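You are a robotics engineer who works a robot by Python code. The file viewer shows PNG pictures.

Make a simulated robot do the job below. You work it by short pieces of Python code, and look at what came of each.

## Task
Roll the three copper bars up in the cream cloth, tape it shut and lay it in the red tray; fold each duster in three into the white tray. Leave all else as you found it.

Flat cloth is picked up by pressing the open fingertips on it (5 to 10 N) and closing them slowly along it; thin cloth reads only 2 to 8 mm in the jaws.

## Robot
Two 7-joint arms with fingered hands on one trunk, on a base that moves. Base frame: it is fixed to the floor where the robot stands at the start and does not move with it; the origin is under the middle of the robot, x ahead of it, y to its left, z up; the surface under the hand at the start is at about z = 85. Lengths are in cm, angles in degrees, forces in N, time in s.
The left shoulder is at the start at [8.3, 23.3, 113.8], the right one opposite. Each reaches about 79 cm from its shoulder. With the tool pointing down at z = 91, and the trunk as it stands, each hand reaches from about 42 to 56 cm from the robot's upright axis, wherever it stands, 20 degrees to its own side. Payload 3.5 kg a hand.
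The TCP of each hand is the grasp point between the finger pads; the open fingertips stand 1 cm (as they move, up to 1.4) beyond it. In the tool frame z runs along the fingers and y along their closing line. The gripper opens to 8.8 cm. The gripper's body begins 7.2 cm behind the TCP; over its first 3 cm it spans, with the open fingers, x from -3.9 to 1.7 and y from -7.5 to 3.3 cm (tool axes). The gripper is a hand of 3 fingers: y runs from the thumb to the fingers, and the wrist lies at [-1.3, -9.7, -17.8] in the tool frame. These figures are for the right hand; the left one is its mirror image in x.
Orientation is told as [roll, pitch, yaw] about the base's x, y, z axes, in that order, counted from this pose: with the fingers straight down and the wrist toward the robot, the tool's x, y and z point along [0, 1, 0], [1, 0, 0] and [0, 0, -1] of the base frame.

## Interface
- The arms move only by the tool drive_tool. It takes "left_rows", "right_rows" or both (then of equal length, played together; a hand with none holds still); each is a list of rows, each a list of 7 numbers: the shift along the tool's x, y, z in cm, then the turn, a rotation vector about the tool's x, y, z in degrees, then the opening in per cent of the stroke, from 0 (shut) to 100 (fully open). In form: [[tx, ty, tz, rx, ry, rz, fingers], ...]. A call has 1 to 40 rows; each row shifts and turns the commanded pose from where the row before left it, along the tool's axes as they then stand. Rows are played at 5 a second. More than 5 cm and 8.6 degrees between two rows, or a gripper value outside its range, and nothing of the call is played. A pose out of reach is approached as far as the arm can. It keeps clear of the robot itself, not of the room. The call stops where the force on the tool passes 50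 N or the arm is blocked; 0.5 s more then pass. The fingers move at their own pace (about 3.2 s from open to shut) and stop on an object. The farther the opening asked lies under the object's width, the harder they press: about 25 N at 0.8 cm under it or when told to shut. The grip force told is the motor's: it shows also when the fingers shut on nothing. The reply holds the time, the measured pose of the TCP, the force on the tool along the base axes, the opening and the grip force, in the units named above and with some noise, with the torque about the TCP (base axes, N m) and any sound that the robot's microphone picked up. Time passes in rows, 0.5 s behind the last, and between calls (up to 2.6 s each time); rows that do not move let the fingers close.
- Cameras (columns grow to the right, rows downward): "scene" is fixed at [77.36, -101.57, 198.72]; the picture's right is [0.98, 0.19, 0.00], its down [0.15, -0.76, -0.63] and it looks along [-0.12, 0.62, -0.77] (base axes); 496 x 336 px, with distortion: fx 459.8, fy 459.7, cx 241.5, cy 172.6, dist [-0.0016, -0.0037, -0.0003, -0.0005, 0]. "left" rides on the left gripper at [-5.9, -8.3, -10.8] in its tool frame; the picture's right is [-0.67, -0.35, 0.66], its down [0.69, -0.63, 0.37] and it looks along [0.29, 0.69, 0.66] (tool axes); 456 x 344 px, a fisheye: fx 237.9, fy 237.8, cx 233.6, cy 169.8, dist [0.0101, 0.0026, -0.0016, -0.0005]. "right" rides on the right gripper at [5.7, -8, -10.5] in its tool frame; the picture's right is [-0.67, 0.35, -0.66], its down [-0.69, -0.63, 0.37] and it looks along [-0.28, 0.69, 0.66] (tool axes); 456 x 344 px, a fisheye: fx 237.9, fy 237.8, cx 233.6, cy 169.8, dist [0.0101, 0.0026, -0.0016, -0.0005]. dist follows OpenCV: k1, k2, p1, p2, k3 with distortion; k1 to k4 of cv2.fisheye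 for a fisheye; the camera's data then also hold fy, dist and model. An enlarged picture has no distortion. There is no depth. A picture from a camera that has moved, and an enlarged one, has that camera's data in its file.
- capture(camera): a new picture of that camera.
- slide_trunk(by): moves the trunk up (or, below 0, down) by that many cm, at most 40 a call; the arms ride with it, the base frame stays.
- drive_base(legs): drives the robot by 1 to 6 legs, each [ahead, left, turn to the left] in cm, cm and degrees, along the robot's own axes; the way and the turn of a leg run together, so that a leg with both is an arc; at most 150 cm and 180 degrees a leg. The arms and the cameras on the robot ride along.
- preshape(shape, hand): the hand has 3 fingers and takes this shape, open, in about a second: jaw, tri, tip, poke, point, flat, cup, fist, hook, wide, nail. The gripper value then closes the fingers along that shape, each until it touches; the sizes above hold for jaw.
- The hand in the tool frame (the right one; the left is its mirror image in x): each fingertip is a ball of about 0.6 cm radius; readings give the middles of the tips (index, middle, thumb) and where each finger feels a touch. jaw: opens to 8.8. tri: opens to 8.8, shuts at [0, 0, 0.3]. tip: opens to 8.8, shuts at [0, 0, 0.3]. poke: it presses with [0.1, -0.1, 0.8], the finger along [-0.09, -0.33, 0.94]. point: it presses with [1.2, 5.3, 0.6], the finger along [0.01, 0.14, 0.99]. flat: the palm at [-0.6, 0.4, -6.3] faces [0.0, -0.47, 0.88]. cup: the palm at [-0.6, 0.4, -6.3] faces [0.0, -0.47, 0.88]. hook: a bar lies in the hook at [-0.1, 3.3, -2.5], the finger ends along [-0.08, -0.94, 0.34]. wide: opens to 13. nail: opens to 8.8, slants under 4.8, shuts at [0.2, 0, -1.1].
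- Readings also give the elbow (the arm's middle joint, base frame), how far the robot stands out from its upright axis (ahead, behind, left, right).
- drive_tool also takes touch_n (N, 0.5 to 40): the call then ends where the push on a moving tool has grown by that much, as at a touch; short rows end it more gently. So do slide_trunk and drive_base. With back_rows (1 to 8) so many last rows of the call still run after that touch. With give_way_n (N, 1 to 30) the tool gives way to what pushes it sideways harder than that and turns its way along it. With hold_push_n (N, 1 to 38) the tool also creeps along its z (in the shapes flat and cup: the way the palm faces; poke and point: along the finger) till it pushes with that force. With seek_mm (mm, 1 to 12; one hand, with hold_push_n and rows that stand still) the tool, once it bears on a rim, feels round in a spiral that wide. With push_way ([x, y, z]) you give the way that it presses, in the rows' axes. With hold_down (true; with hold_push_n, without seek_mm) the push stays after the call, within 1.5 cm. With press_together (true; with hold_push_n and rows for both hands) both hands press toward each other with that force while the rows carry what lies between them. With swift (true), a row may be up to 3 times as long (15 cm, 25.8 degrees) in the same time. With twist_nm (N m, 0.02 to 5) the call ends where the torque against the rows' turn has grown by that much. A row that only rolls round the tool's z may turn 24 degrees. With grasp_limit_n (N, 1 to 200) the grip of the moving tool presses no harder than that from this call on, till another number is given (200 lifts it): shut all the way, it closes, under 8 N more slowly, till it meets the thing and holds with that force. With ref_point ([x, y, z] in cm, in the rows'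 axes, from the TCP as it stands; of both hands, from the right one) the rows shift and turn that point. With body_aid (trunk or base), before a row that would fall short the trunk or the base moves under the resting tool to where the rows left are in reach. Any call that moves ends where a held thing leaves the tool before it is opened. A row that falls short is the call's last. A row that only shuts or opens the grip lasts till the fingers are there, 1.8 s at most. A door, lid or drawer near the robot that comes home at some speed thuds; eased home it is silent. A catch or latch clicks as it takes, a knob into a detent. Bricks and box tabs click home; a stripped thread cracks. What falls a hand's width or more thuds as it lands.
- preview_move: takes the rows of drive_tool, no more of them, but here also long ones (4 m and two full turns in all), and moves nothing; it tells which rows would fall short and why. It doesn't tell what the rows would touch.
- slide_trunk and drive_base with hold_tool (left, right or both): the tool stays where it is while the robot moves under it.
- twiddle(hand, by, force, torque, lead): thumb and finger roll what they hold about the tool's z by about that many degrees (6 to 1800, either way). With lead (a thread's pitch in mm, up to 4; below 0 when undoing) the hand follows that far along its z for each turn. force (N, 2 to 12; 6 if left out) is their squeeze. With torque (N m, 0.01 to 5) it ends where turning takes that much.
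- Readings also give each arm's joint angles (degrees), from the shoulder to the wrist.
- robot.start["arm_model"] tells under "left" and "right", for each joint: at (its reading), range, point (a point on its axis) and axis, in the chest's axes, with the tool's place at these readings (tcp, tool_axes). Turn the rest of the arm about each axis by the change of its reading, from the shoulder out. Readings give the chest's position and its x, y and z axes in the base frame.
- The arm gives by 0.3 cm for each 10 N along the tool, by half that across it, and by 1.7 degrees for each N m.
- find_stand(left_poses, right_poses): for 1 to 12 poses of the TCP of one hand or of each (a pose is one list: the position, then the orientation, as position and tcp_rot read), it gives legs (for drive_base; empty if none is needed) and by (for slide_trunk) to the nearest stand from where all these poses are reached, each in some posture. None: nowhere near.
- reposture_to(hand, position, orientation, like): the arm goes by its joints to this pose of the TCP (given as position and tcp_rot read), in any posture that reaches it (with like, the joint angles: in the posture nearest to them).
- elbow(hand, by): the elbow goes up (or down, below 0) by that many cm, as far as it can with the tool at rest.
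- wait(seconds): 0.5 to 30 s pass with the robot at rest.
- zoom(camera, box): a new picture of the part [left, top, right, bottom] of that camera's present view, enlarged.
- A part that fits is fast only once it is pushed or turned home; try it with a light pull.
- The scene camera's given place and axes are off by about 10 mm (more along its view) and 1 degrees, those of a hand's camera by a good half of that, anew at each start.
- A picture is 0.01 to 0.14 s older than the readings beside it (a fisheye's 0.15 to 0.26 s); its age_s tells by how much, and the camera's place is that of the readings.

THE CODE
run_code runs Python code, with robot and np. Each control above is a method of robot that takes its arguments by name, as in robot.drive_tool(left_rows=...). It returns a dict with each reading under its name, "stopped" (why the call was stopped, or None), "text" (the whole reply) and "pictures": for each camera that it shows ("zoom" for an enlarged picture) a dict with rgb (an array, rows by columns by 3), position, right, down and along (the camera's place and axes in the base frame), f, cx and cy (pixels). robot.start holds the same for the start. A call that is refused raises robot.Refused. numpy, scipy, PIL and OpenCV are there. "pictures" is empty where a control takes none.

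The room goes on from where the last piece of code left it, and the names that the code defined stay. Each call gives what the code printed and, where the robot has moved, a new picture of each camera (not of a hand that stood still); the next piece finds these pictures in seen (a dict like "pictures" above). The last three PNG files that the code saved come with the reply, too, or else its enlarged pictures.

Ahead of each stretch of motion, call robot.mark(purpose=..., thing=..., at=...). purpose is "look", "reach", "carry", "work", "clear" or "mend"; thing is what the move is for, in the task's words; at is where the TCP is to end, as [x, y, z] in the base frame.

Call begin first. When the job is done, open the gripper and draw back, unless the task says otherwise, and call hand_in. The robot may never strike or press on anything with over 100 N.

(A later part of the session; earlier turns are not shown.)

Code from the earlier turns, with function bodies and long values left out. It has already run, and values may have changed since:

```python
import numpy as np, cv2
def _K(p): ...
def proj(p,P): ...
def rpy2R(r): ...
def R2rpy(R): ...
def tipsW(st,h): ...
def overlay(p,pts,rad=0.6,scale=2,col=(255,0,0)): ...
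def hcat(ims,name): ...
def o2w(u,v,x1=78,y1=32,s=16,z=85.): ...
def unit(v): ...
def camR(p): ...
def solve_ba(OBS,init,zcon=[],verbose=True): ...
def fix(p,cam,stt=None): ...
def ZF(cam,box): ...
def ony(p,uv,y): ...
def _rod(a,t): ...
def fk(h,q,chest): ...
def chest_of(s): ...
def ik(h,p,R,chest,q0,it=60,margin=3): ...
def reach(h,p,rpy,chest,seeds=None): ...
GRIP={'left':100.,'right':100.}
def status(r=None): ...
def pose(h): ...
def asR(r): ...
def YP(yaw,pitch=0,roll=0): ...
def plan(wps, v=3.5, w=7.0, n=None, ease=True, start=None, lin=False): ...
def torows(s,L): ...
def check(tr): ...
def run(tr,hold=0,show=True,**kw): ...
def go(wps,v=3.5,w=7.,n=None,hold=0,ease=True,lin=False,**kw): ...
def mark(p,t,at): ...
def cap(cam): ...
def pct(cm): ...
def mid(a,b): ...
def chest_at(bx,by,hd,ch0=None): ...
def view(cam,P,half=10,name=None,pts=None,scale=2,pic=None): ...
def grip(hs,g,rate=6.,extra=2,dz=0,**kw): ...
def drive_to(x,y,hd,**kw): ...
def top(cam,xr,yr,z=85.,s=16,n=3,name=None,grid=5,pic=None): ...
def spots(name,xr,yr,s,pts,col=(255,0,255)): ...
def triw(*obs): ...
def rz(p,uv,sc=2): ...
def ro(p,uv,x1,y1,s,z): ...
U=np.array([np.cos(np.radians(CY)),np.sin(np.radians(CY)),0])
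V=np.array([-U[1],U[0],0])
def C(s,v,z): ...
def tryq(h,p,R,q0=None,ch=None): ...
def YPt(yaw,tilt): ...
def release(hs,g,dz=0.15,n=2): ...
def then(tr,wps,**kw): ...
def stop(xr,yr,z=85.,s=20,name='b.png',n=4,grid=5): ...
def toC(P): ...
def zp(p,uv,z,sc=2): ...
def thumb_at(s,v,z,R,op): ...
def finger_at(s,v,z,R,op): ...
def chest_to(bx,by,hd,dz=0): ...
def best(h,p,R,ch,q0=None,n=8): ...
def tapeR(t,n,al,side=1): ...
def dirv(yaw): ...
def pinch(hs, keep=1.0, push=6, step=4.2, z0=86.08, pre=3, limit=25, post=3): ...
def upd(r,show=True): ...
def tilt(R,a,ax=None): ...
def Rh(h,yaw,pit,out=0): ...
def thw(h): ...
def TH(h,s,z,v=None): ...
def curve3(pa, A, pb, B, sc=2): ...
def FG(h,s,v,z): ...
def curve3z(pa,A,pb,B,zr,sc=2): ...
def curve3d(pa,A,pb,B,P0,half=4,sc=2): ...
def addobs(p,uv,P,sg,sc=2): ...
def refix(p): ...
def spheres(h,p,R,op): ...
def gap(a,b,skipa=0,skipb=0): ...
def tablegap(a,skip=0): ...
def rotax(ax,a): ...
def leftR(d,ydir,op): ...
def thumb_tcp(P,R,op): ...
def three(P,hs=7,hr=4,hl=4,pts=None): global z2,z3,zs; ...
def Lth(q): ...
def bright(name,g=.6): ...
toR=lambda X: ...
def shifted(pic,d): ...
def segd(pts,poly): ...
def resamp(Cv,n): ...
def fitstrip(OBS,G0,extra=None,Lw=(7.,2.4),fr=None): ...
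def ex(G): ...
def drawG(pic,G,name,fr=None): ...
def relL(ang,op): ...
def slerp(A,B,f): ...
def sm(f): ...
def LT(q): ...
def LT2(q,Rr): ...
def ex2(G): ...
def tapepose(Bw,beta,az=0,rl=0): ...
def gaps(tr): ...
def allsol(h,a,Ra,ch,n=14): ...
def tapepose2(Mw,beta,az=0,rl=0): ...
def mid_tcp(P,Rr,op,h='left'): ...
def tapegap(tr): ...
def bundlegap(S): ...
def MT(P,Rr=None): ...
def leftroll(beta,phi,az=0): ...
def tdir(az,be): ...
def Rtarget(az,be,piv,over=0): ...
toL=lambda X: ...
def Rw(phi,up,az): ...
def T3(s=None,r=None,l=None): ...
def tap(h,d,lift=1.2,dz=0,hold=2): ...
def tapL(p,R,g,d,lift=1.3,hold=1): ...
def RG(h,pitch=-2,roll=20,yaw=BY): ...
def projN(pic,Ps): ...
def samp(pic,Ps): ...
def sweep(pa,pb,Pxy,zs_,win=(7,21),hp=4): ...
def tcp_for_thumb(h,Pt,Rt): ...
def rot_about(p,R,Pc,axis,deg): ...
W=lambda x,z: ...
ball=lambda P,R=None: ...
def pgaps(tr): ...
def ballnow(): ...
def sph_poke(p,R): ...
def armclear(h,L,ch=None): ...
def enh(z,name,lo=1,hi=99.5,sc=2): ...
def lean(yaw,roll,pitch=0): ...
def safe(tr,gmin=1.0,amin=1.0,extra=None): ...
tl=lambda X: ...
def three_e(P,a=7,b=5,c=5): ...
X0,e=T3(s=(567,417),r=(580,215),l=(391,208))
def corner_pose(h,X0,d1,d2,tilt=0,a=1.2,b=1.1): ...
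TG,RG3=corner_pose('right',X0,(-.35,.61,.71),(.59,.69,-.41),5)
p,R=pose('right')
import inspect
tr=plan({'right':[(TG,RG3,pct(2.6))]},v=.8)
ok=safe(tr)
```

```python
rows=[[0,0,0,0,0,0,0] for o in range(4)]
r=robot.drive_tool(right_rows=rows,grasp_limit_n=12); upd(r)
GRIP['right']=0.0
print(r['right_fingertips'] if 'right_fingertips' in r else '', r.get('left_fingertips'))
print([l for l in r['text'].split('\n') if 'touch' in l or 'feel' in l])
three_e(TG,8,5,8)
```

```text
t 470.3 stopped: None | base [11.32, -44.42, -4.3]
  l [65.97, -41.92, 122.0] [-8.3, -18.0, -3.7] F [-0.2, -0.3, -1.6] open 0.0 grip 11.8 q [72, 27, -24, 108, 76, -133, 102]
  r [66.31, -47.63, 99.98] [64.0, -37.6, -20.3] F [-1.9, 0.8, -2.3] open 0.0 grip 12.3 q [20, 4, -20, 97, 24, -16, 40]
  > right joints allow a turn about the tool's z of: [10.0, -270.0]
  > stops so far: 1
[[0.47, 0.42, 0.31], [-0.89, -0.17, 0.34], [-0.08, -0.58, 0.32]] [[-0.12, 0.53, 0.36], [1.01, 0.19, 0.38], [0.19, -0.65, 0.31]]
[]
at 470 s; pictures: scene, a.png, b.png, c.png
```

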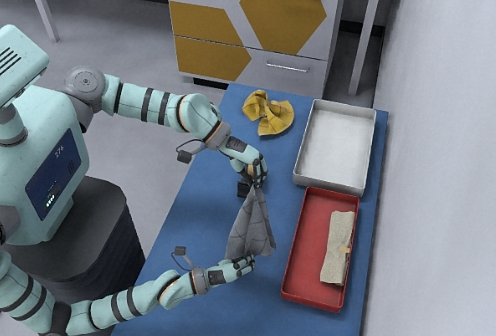

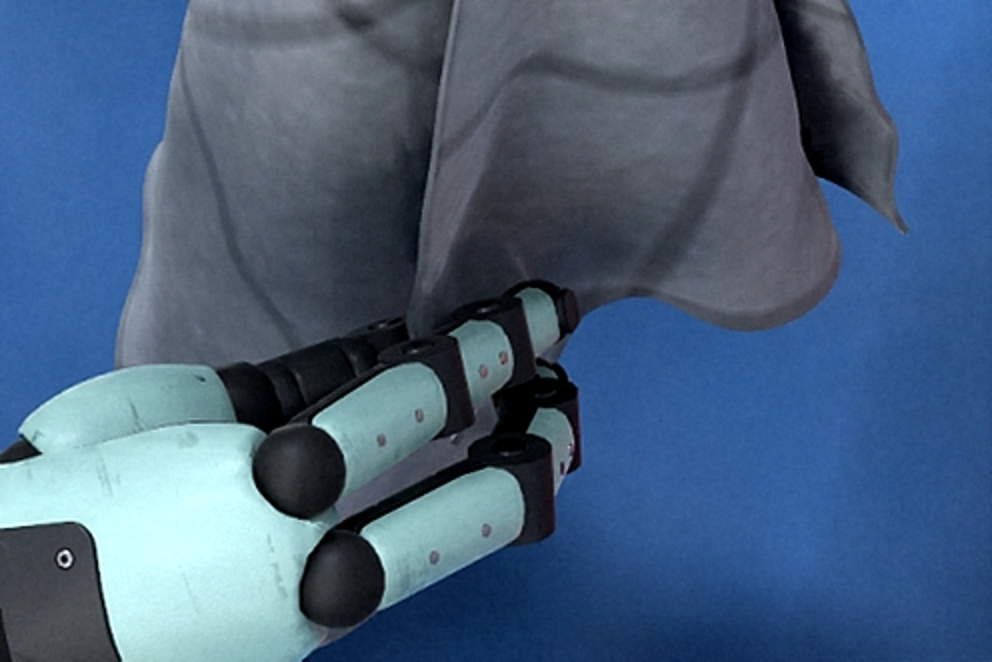

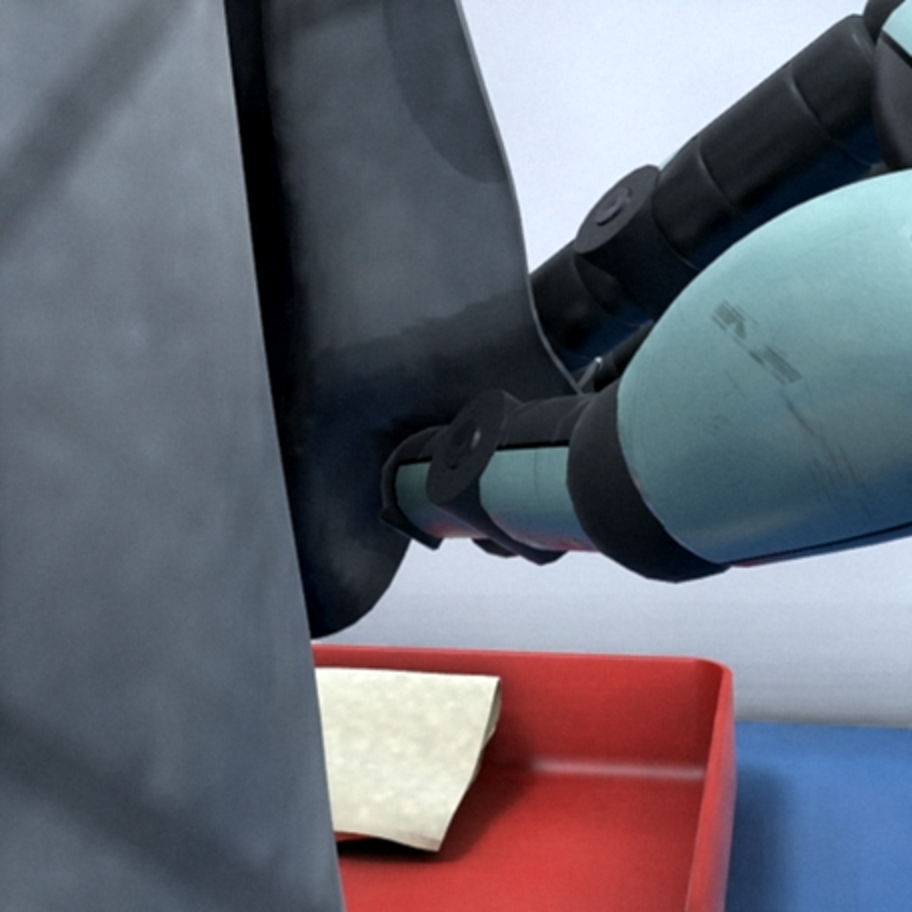

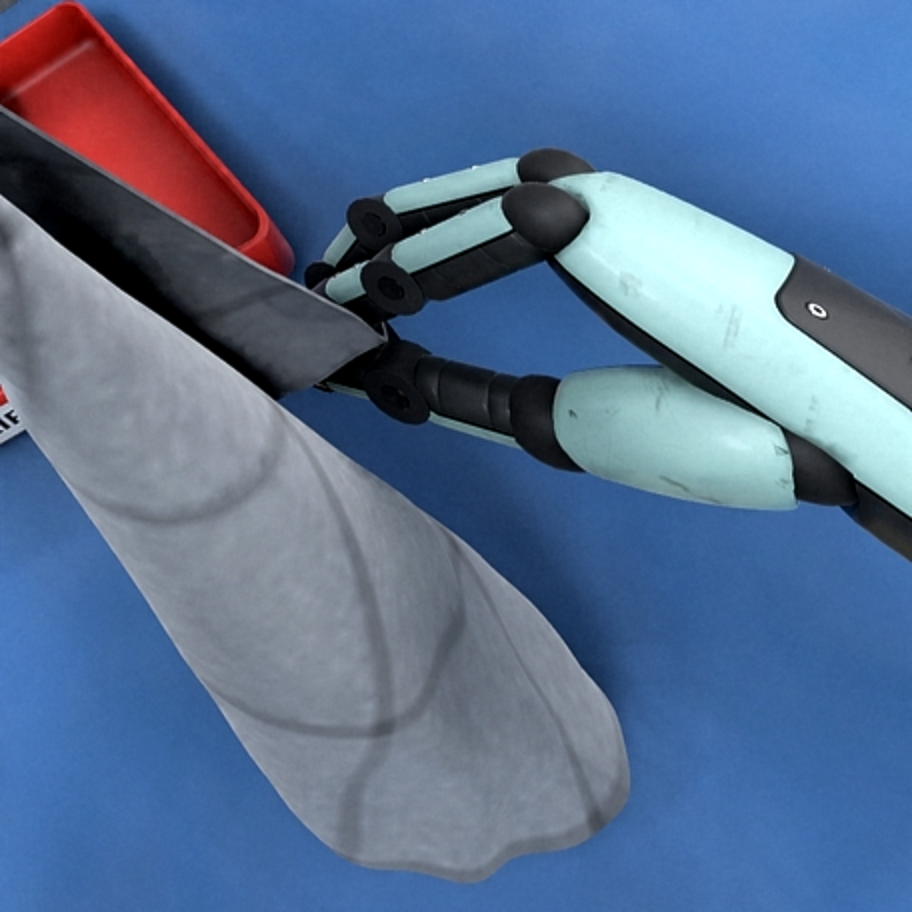

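```python
pl,Rl=pose('left'); p,R=pose('right')
print(U,V)
PL1=np.array([67.0,-35.0,120.0]); RL1=rpy2R([-8.3,-18,-3.7])
PR1=PL1-21.3*V; RR1=rpy2R([8.3,-18,-4.9])
d0=p-pl; r0=np.linalg.norm(d0); d0=d0/r0; d1=-V
def sl(a,b,s):
    w=np.arccos(np.clip(a@b,-1,1)); return (np.sin((1-s)*w)*a+np.sin(s*w)*b)/np.sin(w)
wl=[];wr=[]
for s in (0.15,0.35,0.55,0.75,1.0):
    L=pl+(PL1-pl)*s
    rad=r0+(21.0-r0)*min(1,s/0.15) if s<1 else 21.3
    wl.append((L,slerp(Rl,RL1,s),0)); wr.append((L+rad*sl(d0,d1,s),slerp(R,RR1,s),0))
tr=plan({'left':wl,'right':wr},v=2.2,w=5)
print(type(tr), {k:len(v) for k,v in tr.items()})
D=[np.linalg.norm(a[0]-b[0]) for a,b in zip(tr['left'],tr['right'])]
print(np.round(D,1))
print(safe(tr))
```

```text
[ 1.  -0.1  0. ] [0.1 1.  0. ]
<class 'dict'> {'left': 13, 'right': 13}
[22.2 21.3 20.8 20.9 21.  21.  21.  21.  21.  21.  21.1 21.2 21.3]
preview(13 rows): every row is in reach
left fingertips at the last pose, as now bent (base frame): [[67.5, -35.3, 119.8], [67.4, -34.2, 119.5], [66.5, -34.9, 119.4]]
right fingertips at the last pose, as now bent (base frame): [[65.4, -55.8, 119.8], [64.7, -57.1, 119.5], [64.4, -56.1, 119.5]]
gaps [ 8.2 33.9 10.6] arm {'left': (array([21.8, 16.9]), np.float64(0.01)), 'right': (array([ 5.5, 23.7]), np.float64(0.0))} OK
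True
at 470 s; pictures: scene
```

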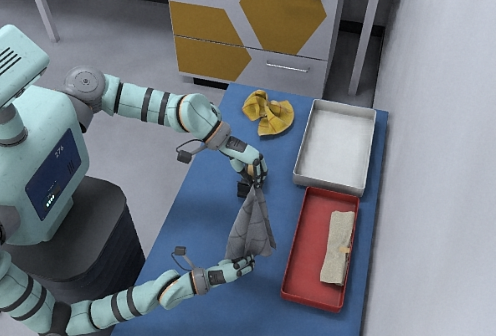

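```python
tr=plan({'left':wl,'right':wr},v=1.7,w=4)
mark('work','grey duster: spread by two corners',PR1)
if safe(tr):
    r=run(tr,hold=5)
    print(r['right_fingertips'],r['left_fingertips'])
    M=(PL1+PR1)/2-[0,0,12]
    three_e(M,18,16,16)
```

```text
preview(16 rows): every row is in reach
left fingertips at the last pose, as now bent (base frame): [[67.6, -35.2, 119.8], [67.5, -34.1, 119.5], [66.6, -34.9, 119.4]]
right fingertips at the last pose, as now bent (base frame): [[65.4, -55.8, 119.8], [64.7, -57.2, 119.5], [64.4, -56.1, 119.6]]
gaps [ 8.2 33.9 10.3] arm {'left': (array([21.8, 16.9]), np.float64(0.01)), 'right': (array([ 5.4, 23.5]), np.float64(0.02))} OK
t 475.2 stopped: None | base [11.32, -44.42, -4.3]
  l [67.05, -35.02, 120.02] [-8.3, -18.0, -3.7] F [1.3, -0.6, -2.3] open 0.0 grip 11.8 q [63, 35, -18, 113, 76, -126, 92]
  r [64.92, -56.2, 120.04] [8.4, -18.2, -5.0] F [-3.1, -0.9, -3.9] open 0.0 grip 12.0 q [63, 13, -11, 110, 64, -139, 89]
  > left joints allow a turn about the tool's z of: [140.0, -40.0]
  > right joints allow a turn about the tool's z of: [40.0, -150.0]
  > stops so far: 1
[[0.47, 0.42, 0.31], [-0.89, -0.17, 0.34], [-0.08, -0.58, 0.32]] [[-0.12, 0.53, 0.36], [1.01, 0.19, 0.38], [0.19, -0.65, 0.31]]
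at 475 s; pictures: scene, right, left, a.png, b.png, c.png
```

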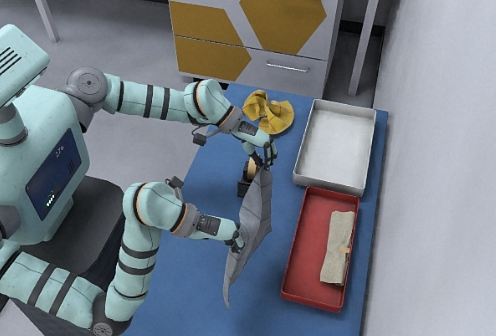

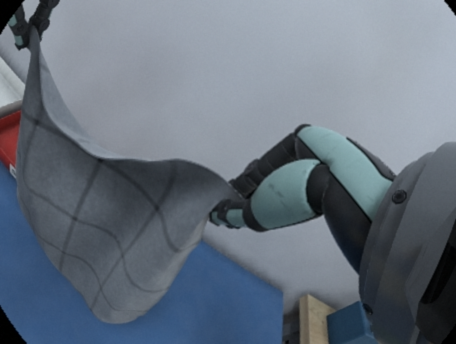

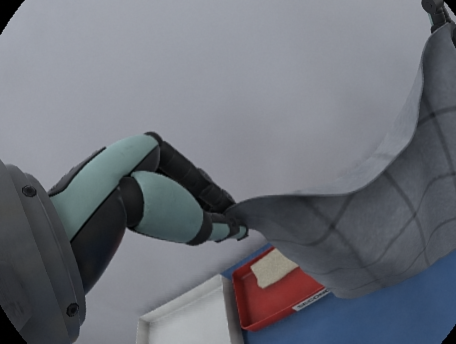

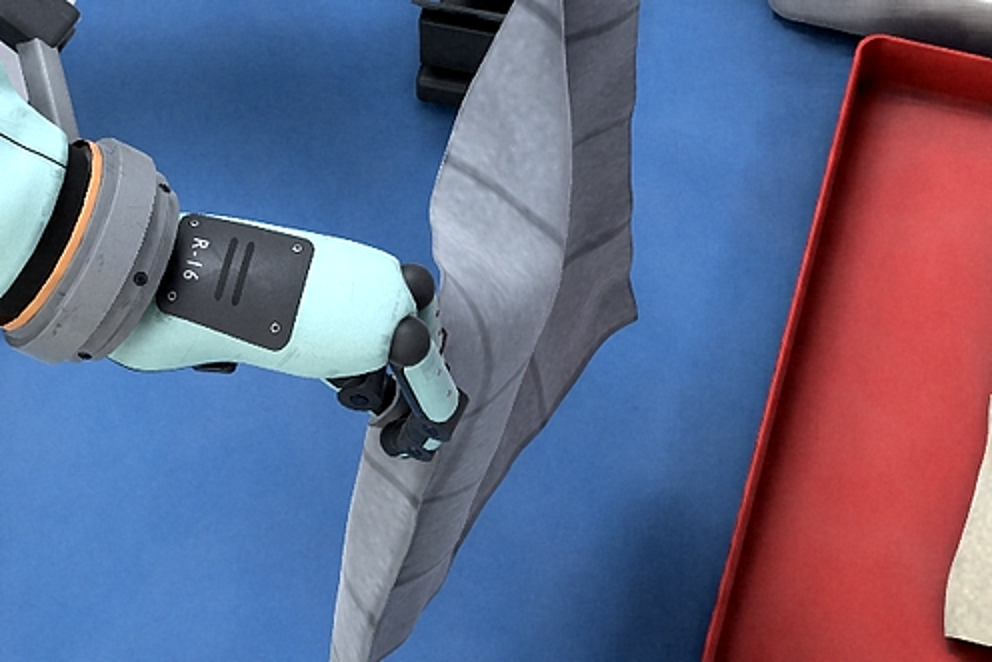

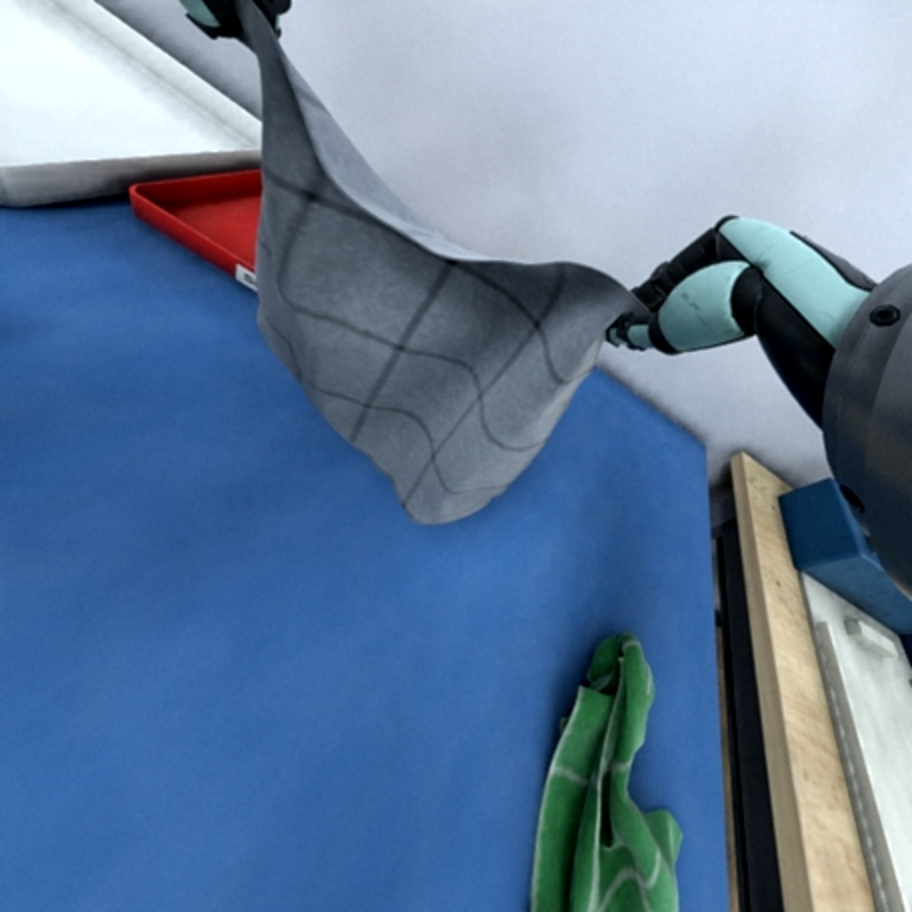

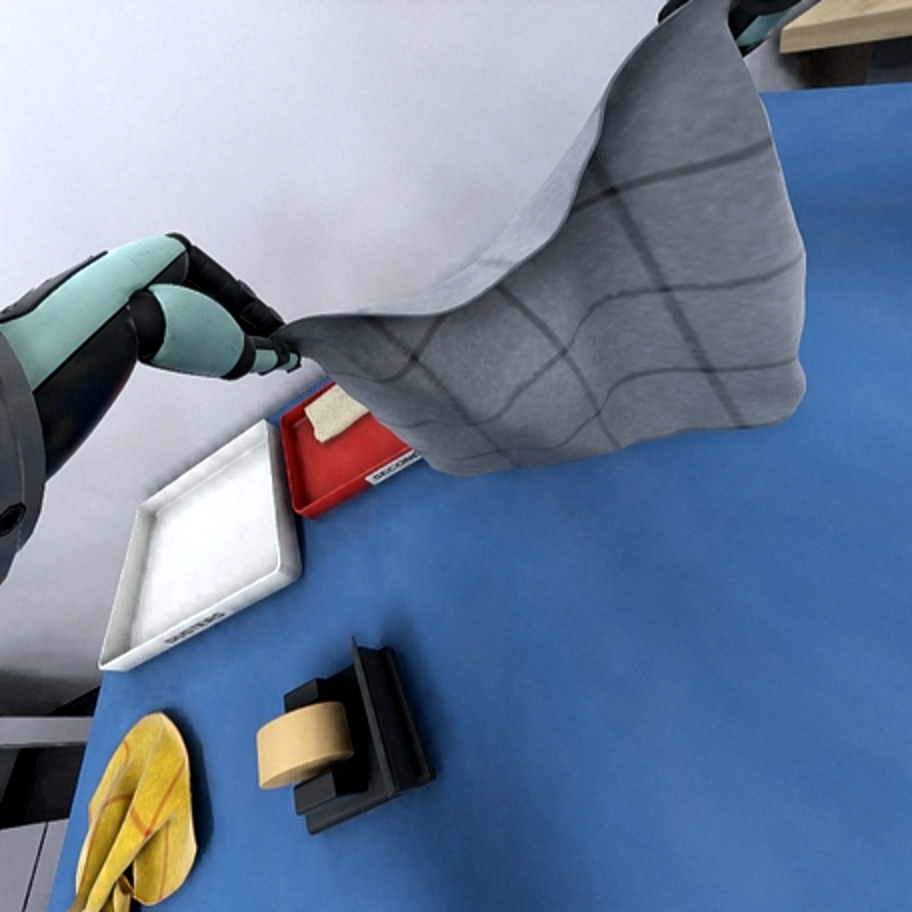

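```python
M=(PL1+PR1)/2-[0,0,12]
three_e(M,24,17,17)
```

```text
at 475 s; pictures: a.png, b.png, c.png
```

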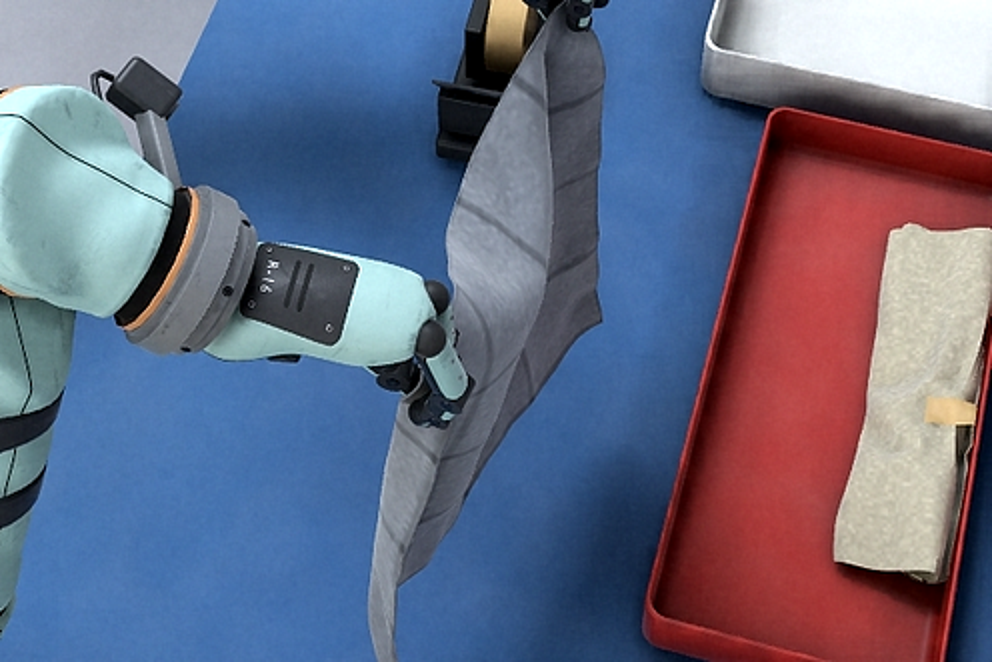

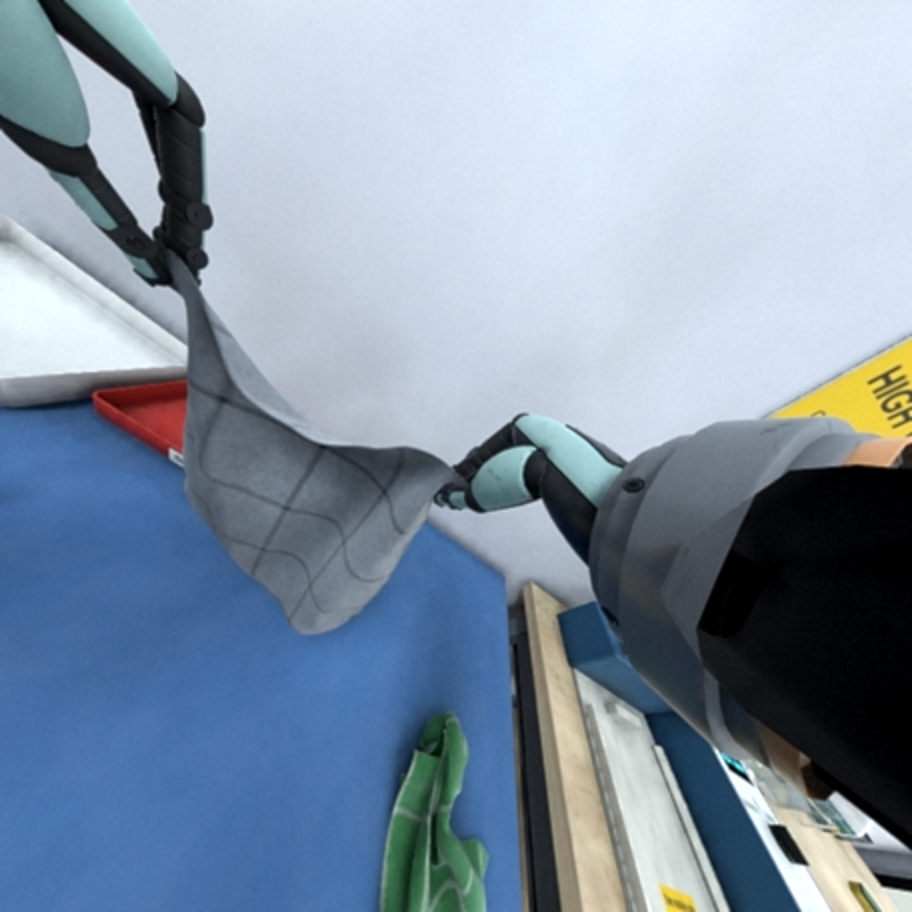

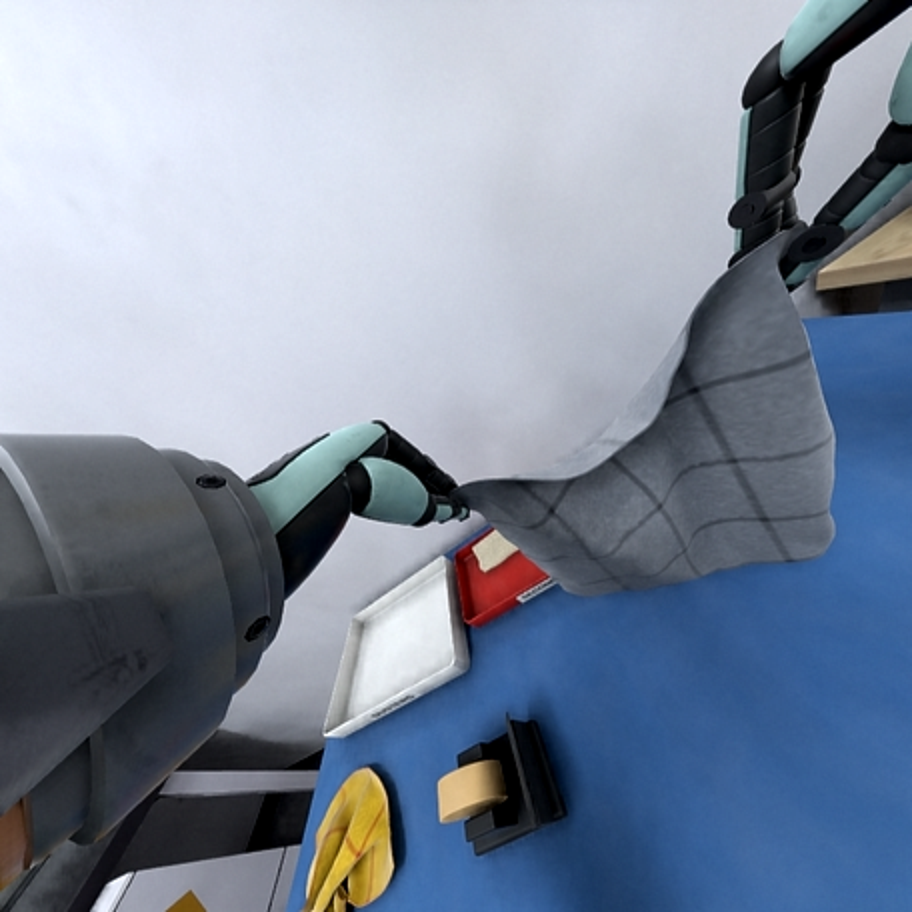

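```python
print('BL',T3(s=(601,322),r=(186,488)), T3(s=(601,322),l=(572,594)))
print('BR',T3(r=(305,632),l=(832,548)))
# top hem: grid lines meeting the hem
print('mid',T3(s=(452,205),r=(322,443)), T3(r=(322,443),l=(612,452)))
print('g3',T3(r=(405,448),l=(685,350)))
print('centre',T3(r=(288,503),l=(660,510)))
print('b mid',T3(r=(252,575),l=(697,575)))
print(pose('left')[0],pose('right')[0])
z=robot.zoom(camera='scene',box=[200,230,270,320])
zl=view('left',pose('right')[0],4,'b.png'); zr=view('right',pose('left')[0],4,'c.png')
from PIL import Image
Image.fromarray(z['pictures']['zoom']['rgb']).resize((z['pictures']['zoom']['rgb'].shape[1]*2,z['pictures']['zoom']['rgb'].shape[0]*2)).save('a.png')
```

```text
BL (array([ 69.88, -34.72,  93.57]), array([0.26, 0.26])) (array([ 69.82, -34.95,  93.46]), array([0., 0.]))
BR (array([ 61.03, -55.57,  96.24]), array([0.1, 0.1]))
mid (array([ 63.73, -46.92, 118.83]), array([0.71, 0.71])) (array([ 67.03, -46.31, 114.67]), array([0.29, 0.29]))
g3 (array([ 65.71, -51.67, 119.61]), array([0.58, 0.58]))
centre (array([ 65.24, -46.7 , 108.  ]), array([0.32, 0.32]))
b mid (array([ 64.43, -47.31,  94.47]), array([0., 0.]))
[ 67.05 -35.02 120.02] [ 64.92 -56.2  120.04]
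at 475 s; pictures: b.png, c.png, a.png
```

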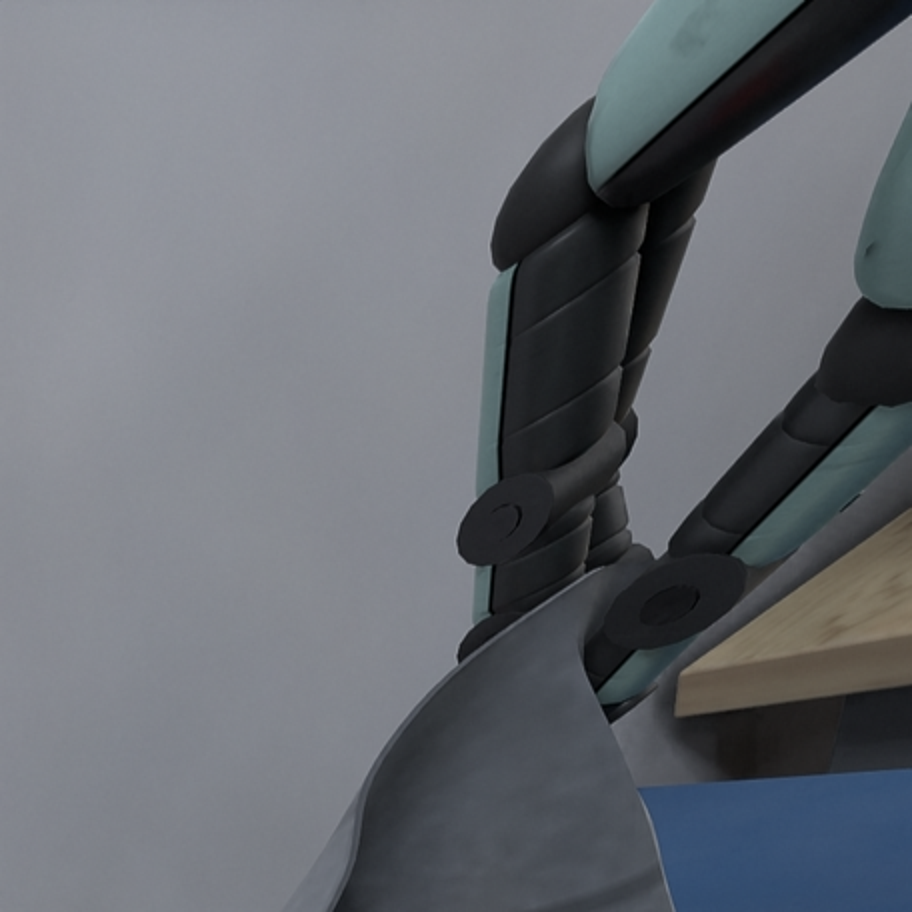

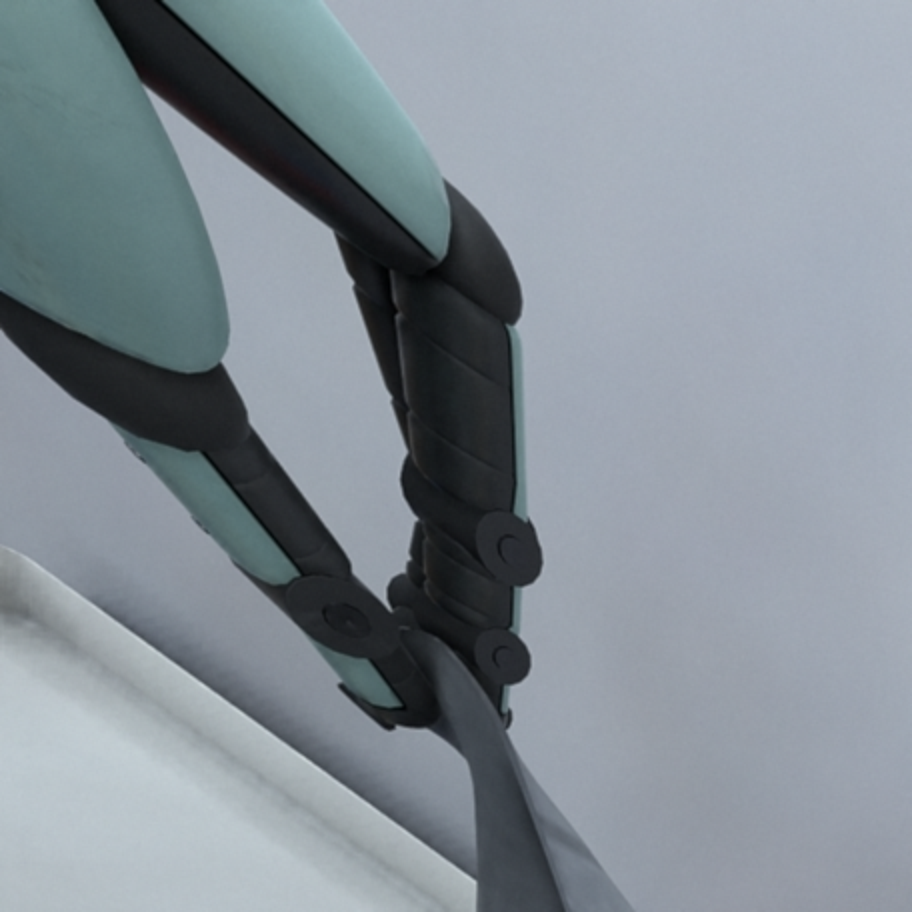

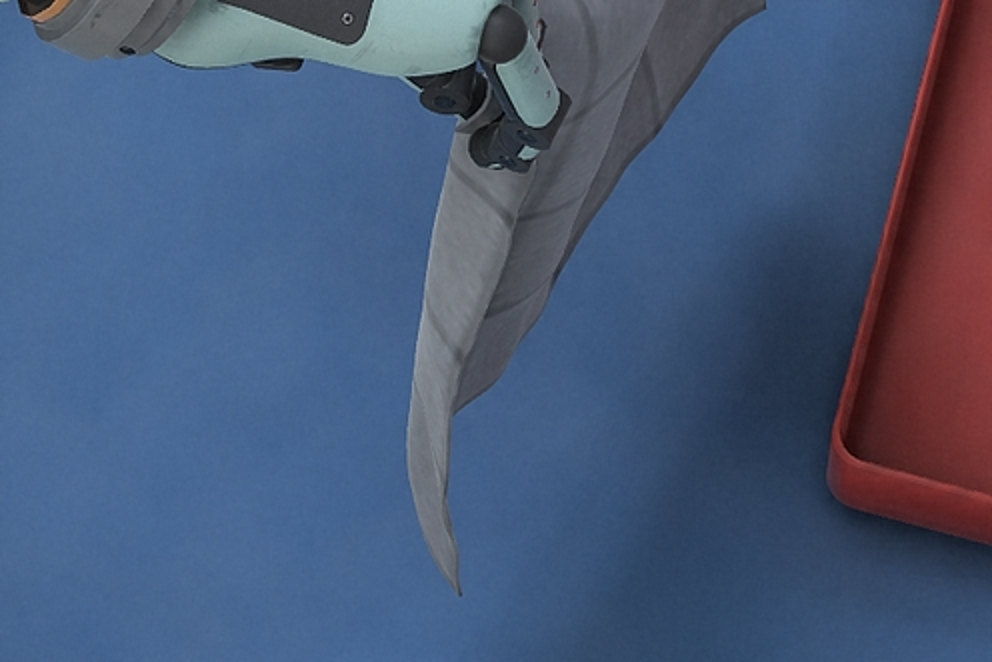

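```python
sc=cap('scene')
try:
    for uv in [(182,72),(322,92),(250,84)]:
        print(uv,zp(sc,uv,0,sc=1),zp(sc,uv,10,sc=1))
except Exception as e: print('err',e)
o=stop((68,102),(-16,32),z=89.5,s=20,name='a.png')
o=stop((68,102),(-16,32),z=85.5,s=20,name='b.png')
```

```text
(182, 72) [-16.79 137.34   0.  ] [-12.13 125.39  10.  ]
(322, 92) [ 79.05 135.15  -0.  ] [ 78.92 123.31  10.  ]
(250, 84) [ 31.32 133.95   0.  ] [ 33.58 122.16  10.  ]
at 475 s; pictures: a.png, b.png
```

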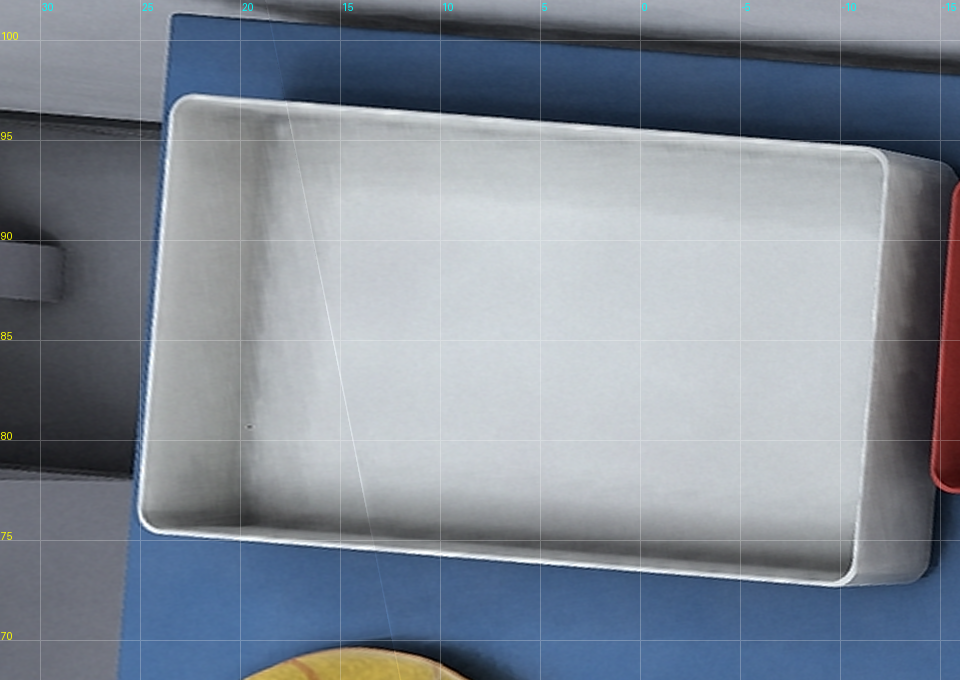

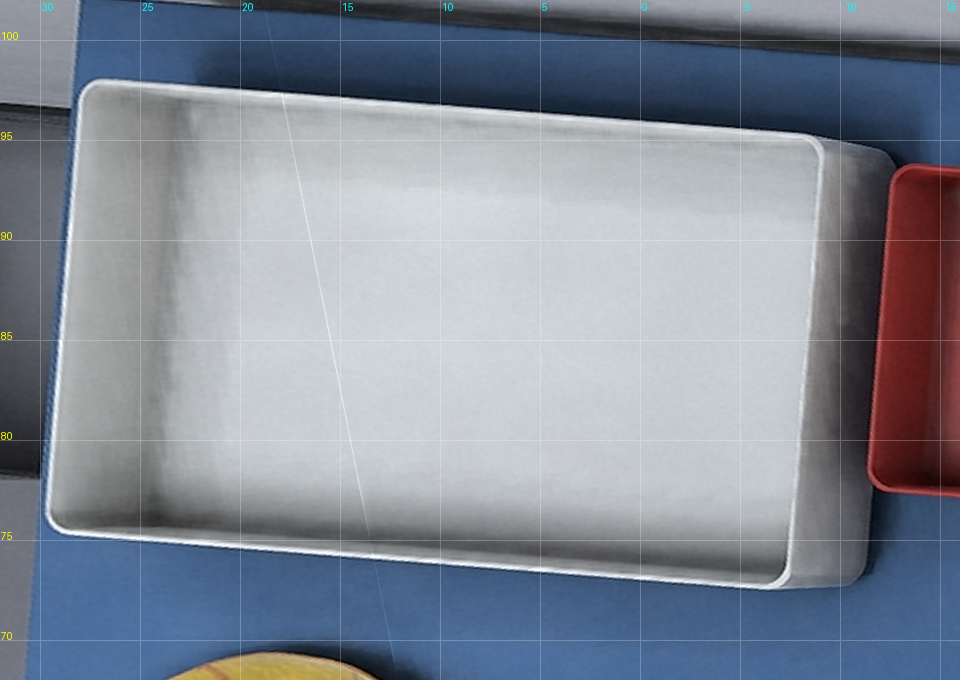

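```python
TC=np.array([85.0,6.4,0]); a=np.radians(-4.5); TU=np.array([np.cos(a),np.sin(a),0]); TV=np.array([-np.sin(a),np.cos(a),0])
def Tp(u,v,z): return TC+u*TU+v*TV+np.array([0,0,z])
def toT(P): d=np.array(P,float)-TC; return np.array([d@TU,d@TV,P[2]])
B=np.array([11.32,-44.42,0])
W=22.5
PL2=B+67*U+W/2*V+[0,0,120]; PR2=B+67*U-W/2*V+[0,0,120]
RL2=lean(-4.3,-8,-15); RR2=lean(-4.3,8,-15)
print(R2rpy(RL2),R2rpy(RR2))
# lay poses reachable at the tray?
ch=chest_to(18.2,11.7,-4.3,0)
for u,z,pt in [(9.5,113,-18),(4,111,-15),(-4.5,103,-10),(4,95,-15),(9.5,95,-22),(-3.4,87.5,-20),(8,87.5,-25),(-6.5,87.5,10)]:
    o=[]
    for h,s in (('left',1),('right',-1)):
        b=best(h,Tp(u,s*W/2,z),lean(-4.4,-8*s,pt),ch)
        o.append(b)
    print(u,z,pt,o)
```

```text
[ -8.28 -14.85  -2.16] [  8.28 -14.85  -6.44]
9.5 113 -18 [(array([ 84.,  18., -27.,  36.,  46., -63.,  47.]), np.float64(0.0), array([ 55.,  32., 120.])), (array([ 83.,  18., -22.,  37.,  43., -64.,  45.]), np.float64(0.02), array([ 51., -14., 120.]))]
4 111 -15 [(array([ 72.,  23., -25.,  63.,  48., -81.,  60.]), np.float64(0.0), array([ 54.,  37., 115.])), (array([ 70.,  21., -19.,  64.,  46., -83.,  57.]), np.float64(0.01), array([ 50., -17., 114.]))]
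-4.5 103 -10 [(array([ 55.,  25., -27.,  88.,  50., -93.,  72.]), np.float64(0.0), array([ 50.,  41., 107.])), (array([ 52.,  21., -20.,  88.,  47., -96.,  67.]), np.float64(0.02), array([ 45., -20., 105.]))]
4 95 -15 [(array([ 61.,  19., -34.,  55.,  35., -58.,  58.]), np.float64(0.02), array([ 52.,  36., 108.])), (array([ 59.,  18., -29.,  56.,  34., -58.,  55.]), np.float64(0.01), array([ 47., -17., 108.]))]
9.5 95 -22 [(array([ 73.,  11., -37.,  22.,  29., -31.,  50.]), np.float64(0.01), array([ 53.,  30., 113.])), (array([ 72.,  12., -34.,  24.,  28., -32.,  48.]), np.float64(0.01), array([ 50., -12., 113.]))]
-3.4 87.5 -20 [(array([ 43.,  22., -38.,  76.,  16., -57.,  74.]), np.float64(0.01), array([ 46.,  41., 101.])), (array([ 41.,  21., -35.,  76.,  16., -56.,  69.]), np.float64(0.0), array([ 40., -20., 100.]))]
8 87.5 -25 [(array([ 74.,   8., -92.,  12.,  31., -14.,  92.]), np.float64(0.49), array([ 52.,  28., 111.])), (array([ 74.,   9., -94.,  11.,  33., -12.,  91.]), np.float64(0.36), array([ 49.,  -9., 111.]))]
-6.5 87.5 10 [(array([ 52.,  19., -31.,  65.,  56., -84.,  59.]), np.float64(0.0), array([ 49.,  38., 105.])), (array([ 50.,  16., -23.,  65.,  52., -87.,  55.]), np.float64(0.02), array([ 44., -18., 103.]))]
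at 475 s; pictures: none, as the robot has not moved
```

```python
RL2=lean(-4.3,-8,-15); RR2=lean(-4.3,8,-15)
tr=plan({'left':[(PL2,RL2,0)],'right':[(PR2,RR2,0)]},v=1.6,w=4)
mark('carry','grey duster',Tp(0,W/2,120))
if safe(tr):
    r=run(tr)
    if not r['stopped']:
        r=drive_to(18.2,11.7,-4.4)
        M=(pose('left')[0]+pose('right')[0])/2-[0,0,14]
        print(toT(pose('left')[0]),toT(pose('right')[0]))
        three_e(M,24,17,17)
```

```text
preview(10 rows): every row is in reach
left fingertips at the last pose, as now bent (base frame): [[79.7, -40.1, 119.7], [79.5, -39.0, 119.5], [78.6, -39.8, 119.4]]
right fingertips at the last pose, as now bent (base frame): [[77.3, -61.9, 119.7], [76.6, -63.2, 119.5], [76.3, -62.2, 119.5]]
gaps [ 8.2 34.  34. ] arm {'left': (array([22. , 16.9]), np.float64(0.01)), 'right': (array([18.6, 38.6]), np.float64(0.01))} OK
t 477.9 stopped: None | base [11.32, -44.42, -4.3]
  l [79.05, -39.94, 119.99] [-8.2, -14.9, -2.4] F [1.1, -0.3, -0.7] open 0.0 grip 11.7 q [78, 25, -23, 74, 59, -101, 71]
  r [76.72, -62.36, 120.0] [7.9, -14.8, -6.2] F [-3.0, 0.0, -2.6] open 0.0 grip 12.2 q [73, 22, -11, 78, 55, -107, 64]
  > left joints allow a turn about the tool's z of: [80.0, -70.0]
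  > right joints allow a turn about the tool's z of: [80.0, -80.0]
  > stops so far: 1
t 481.4 stopped: None | base [18.48, 13.41, -5.3]
  l [86.54, 16.34, 120.01] [-8.1, -14.9, -3.2] F [1.0, -0.4, -1.9] open 0.0 grip 12.2 q [78, 25, -23, 74, 59, -101, 71]
  r [83.93, -6.0, 119.96] [8.2, -14.7, -7.0] F [-4.0, -2.0, -2.1] open 0.0 grip 11.5 q [73, 22, -11, 78, 55, -107, 64]
  > stops so far: 1
[  0.76  10.03 120.01] [ -0.09 -12.45 119.96]
at 482 s; pictures: scene, right, left, a.png, b.png, c.png
```

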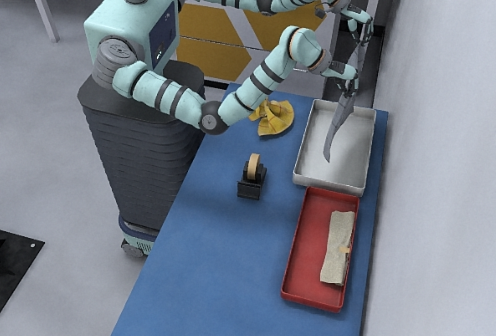

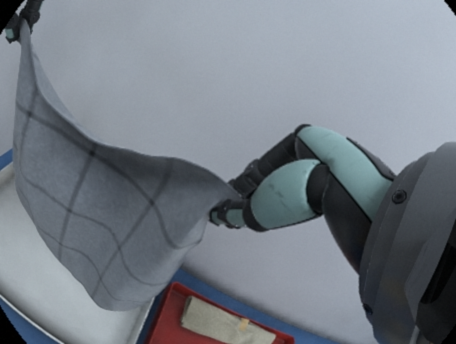

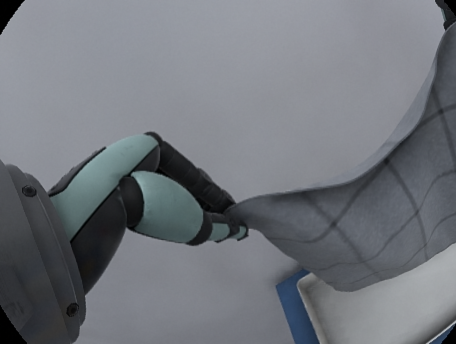

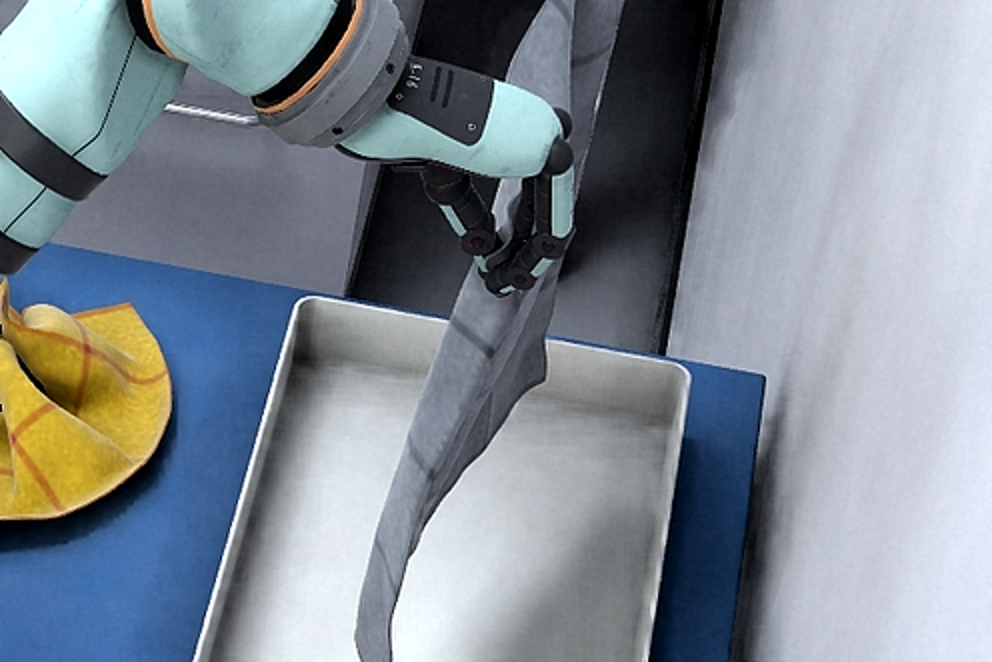

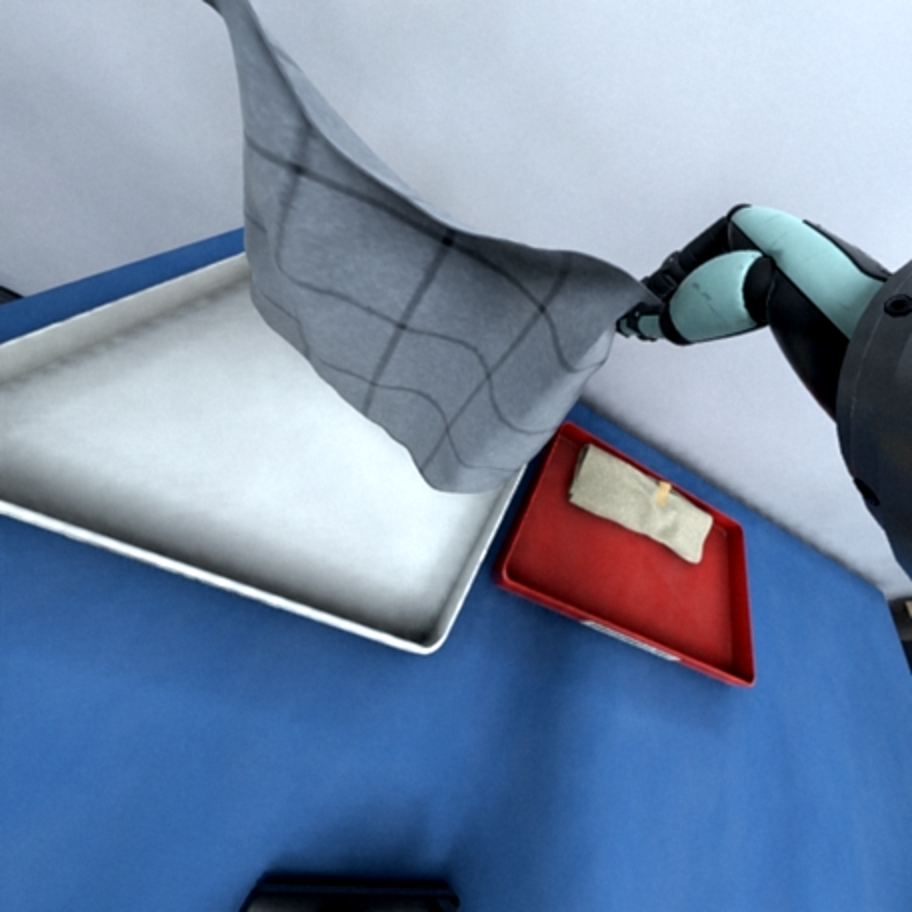

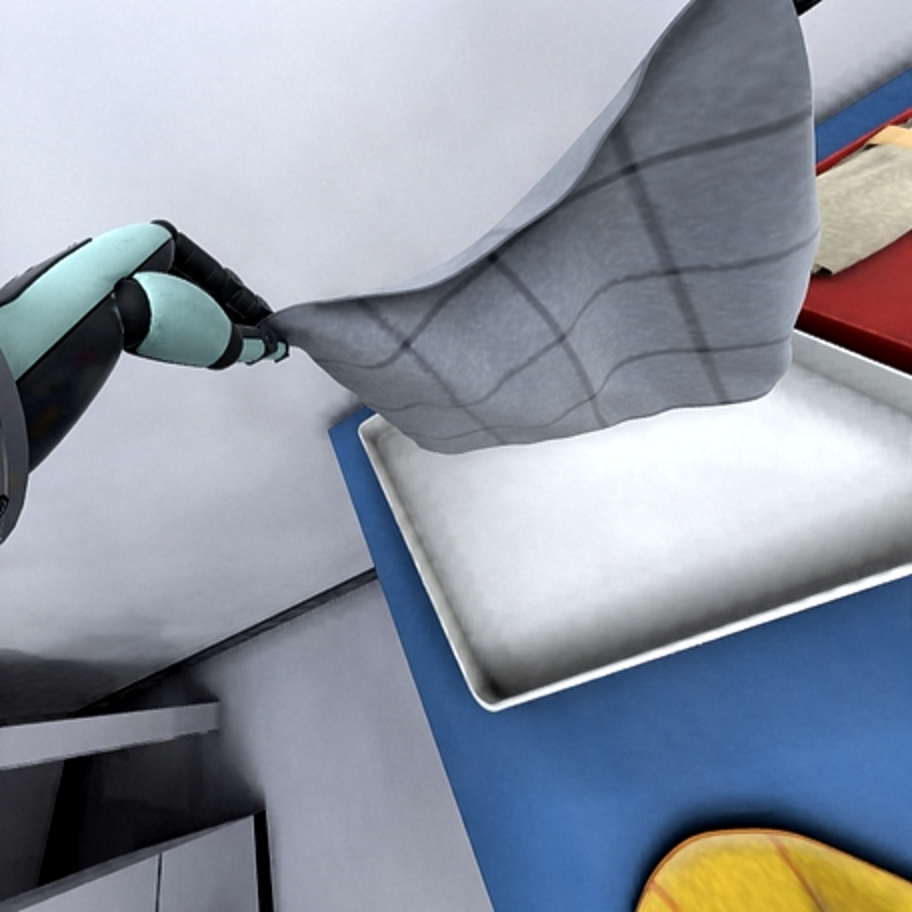

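```python
M=(pose('left')[0]+pose('right')[0])/2-[0,0,17]
three_e(M,30,18,18)
```

```text
at 483 s; pictures: a.png, b.png, c.png
```

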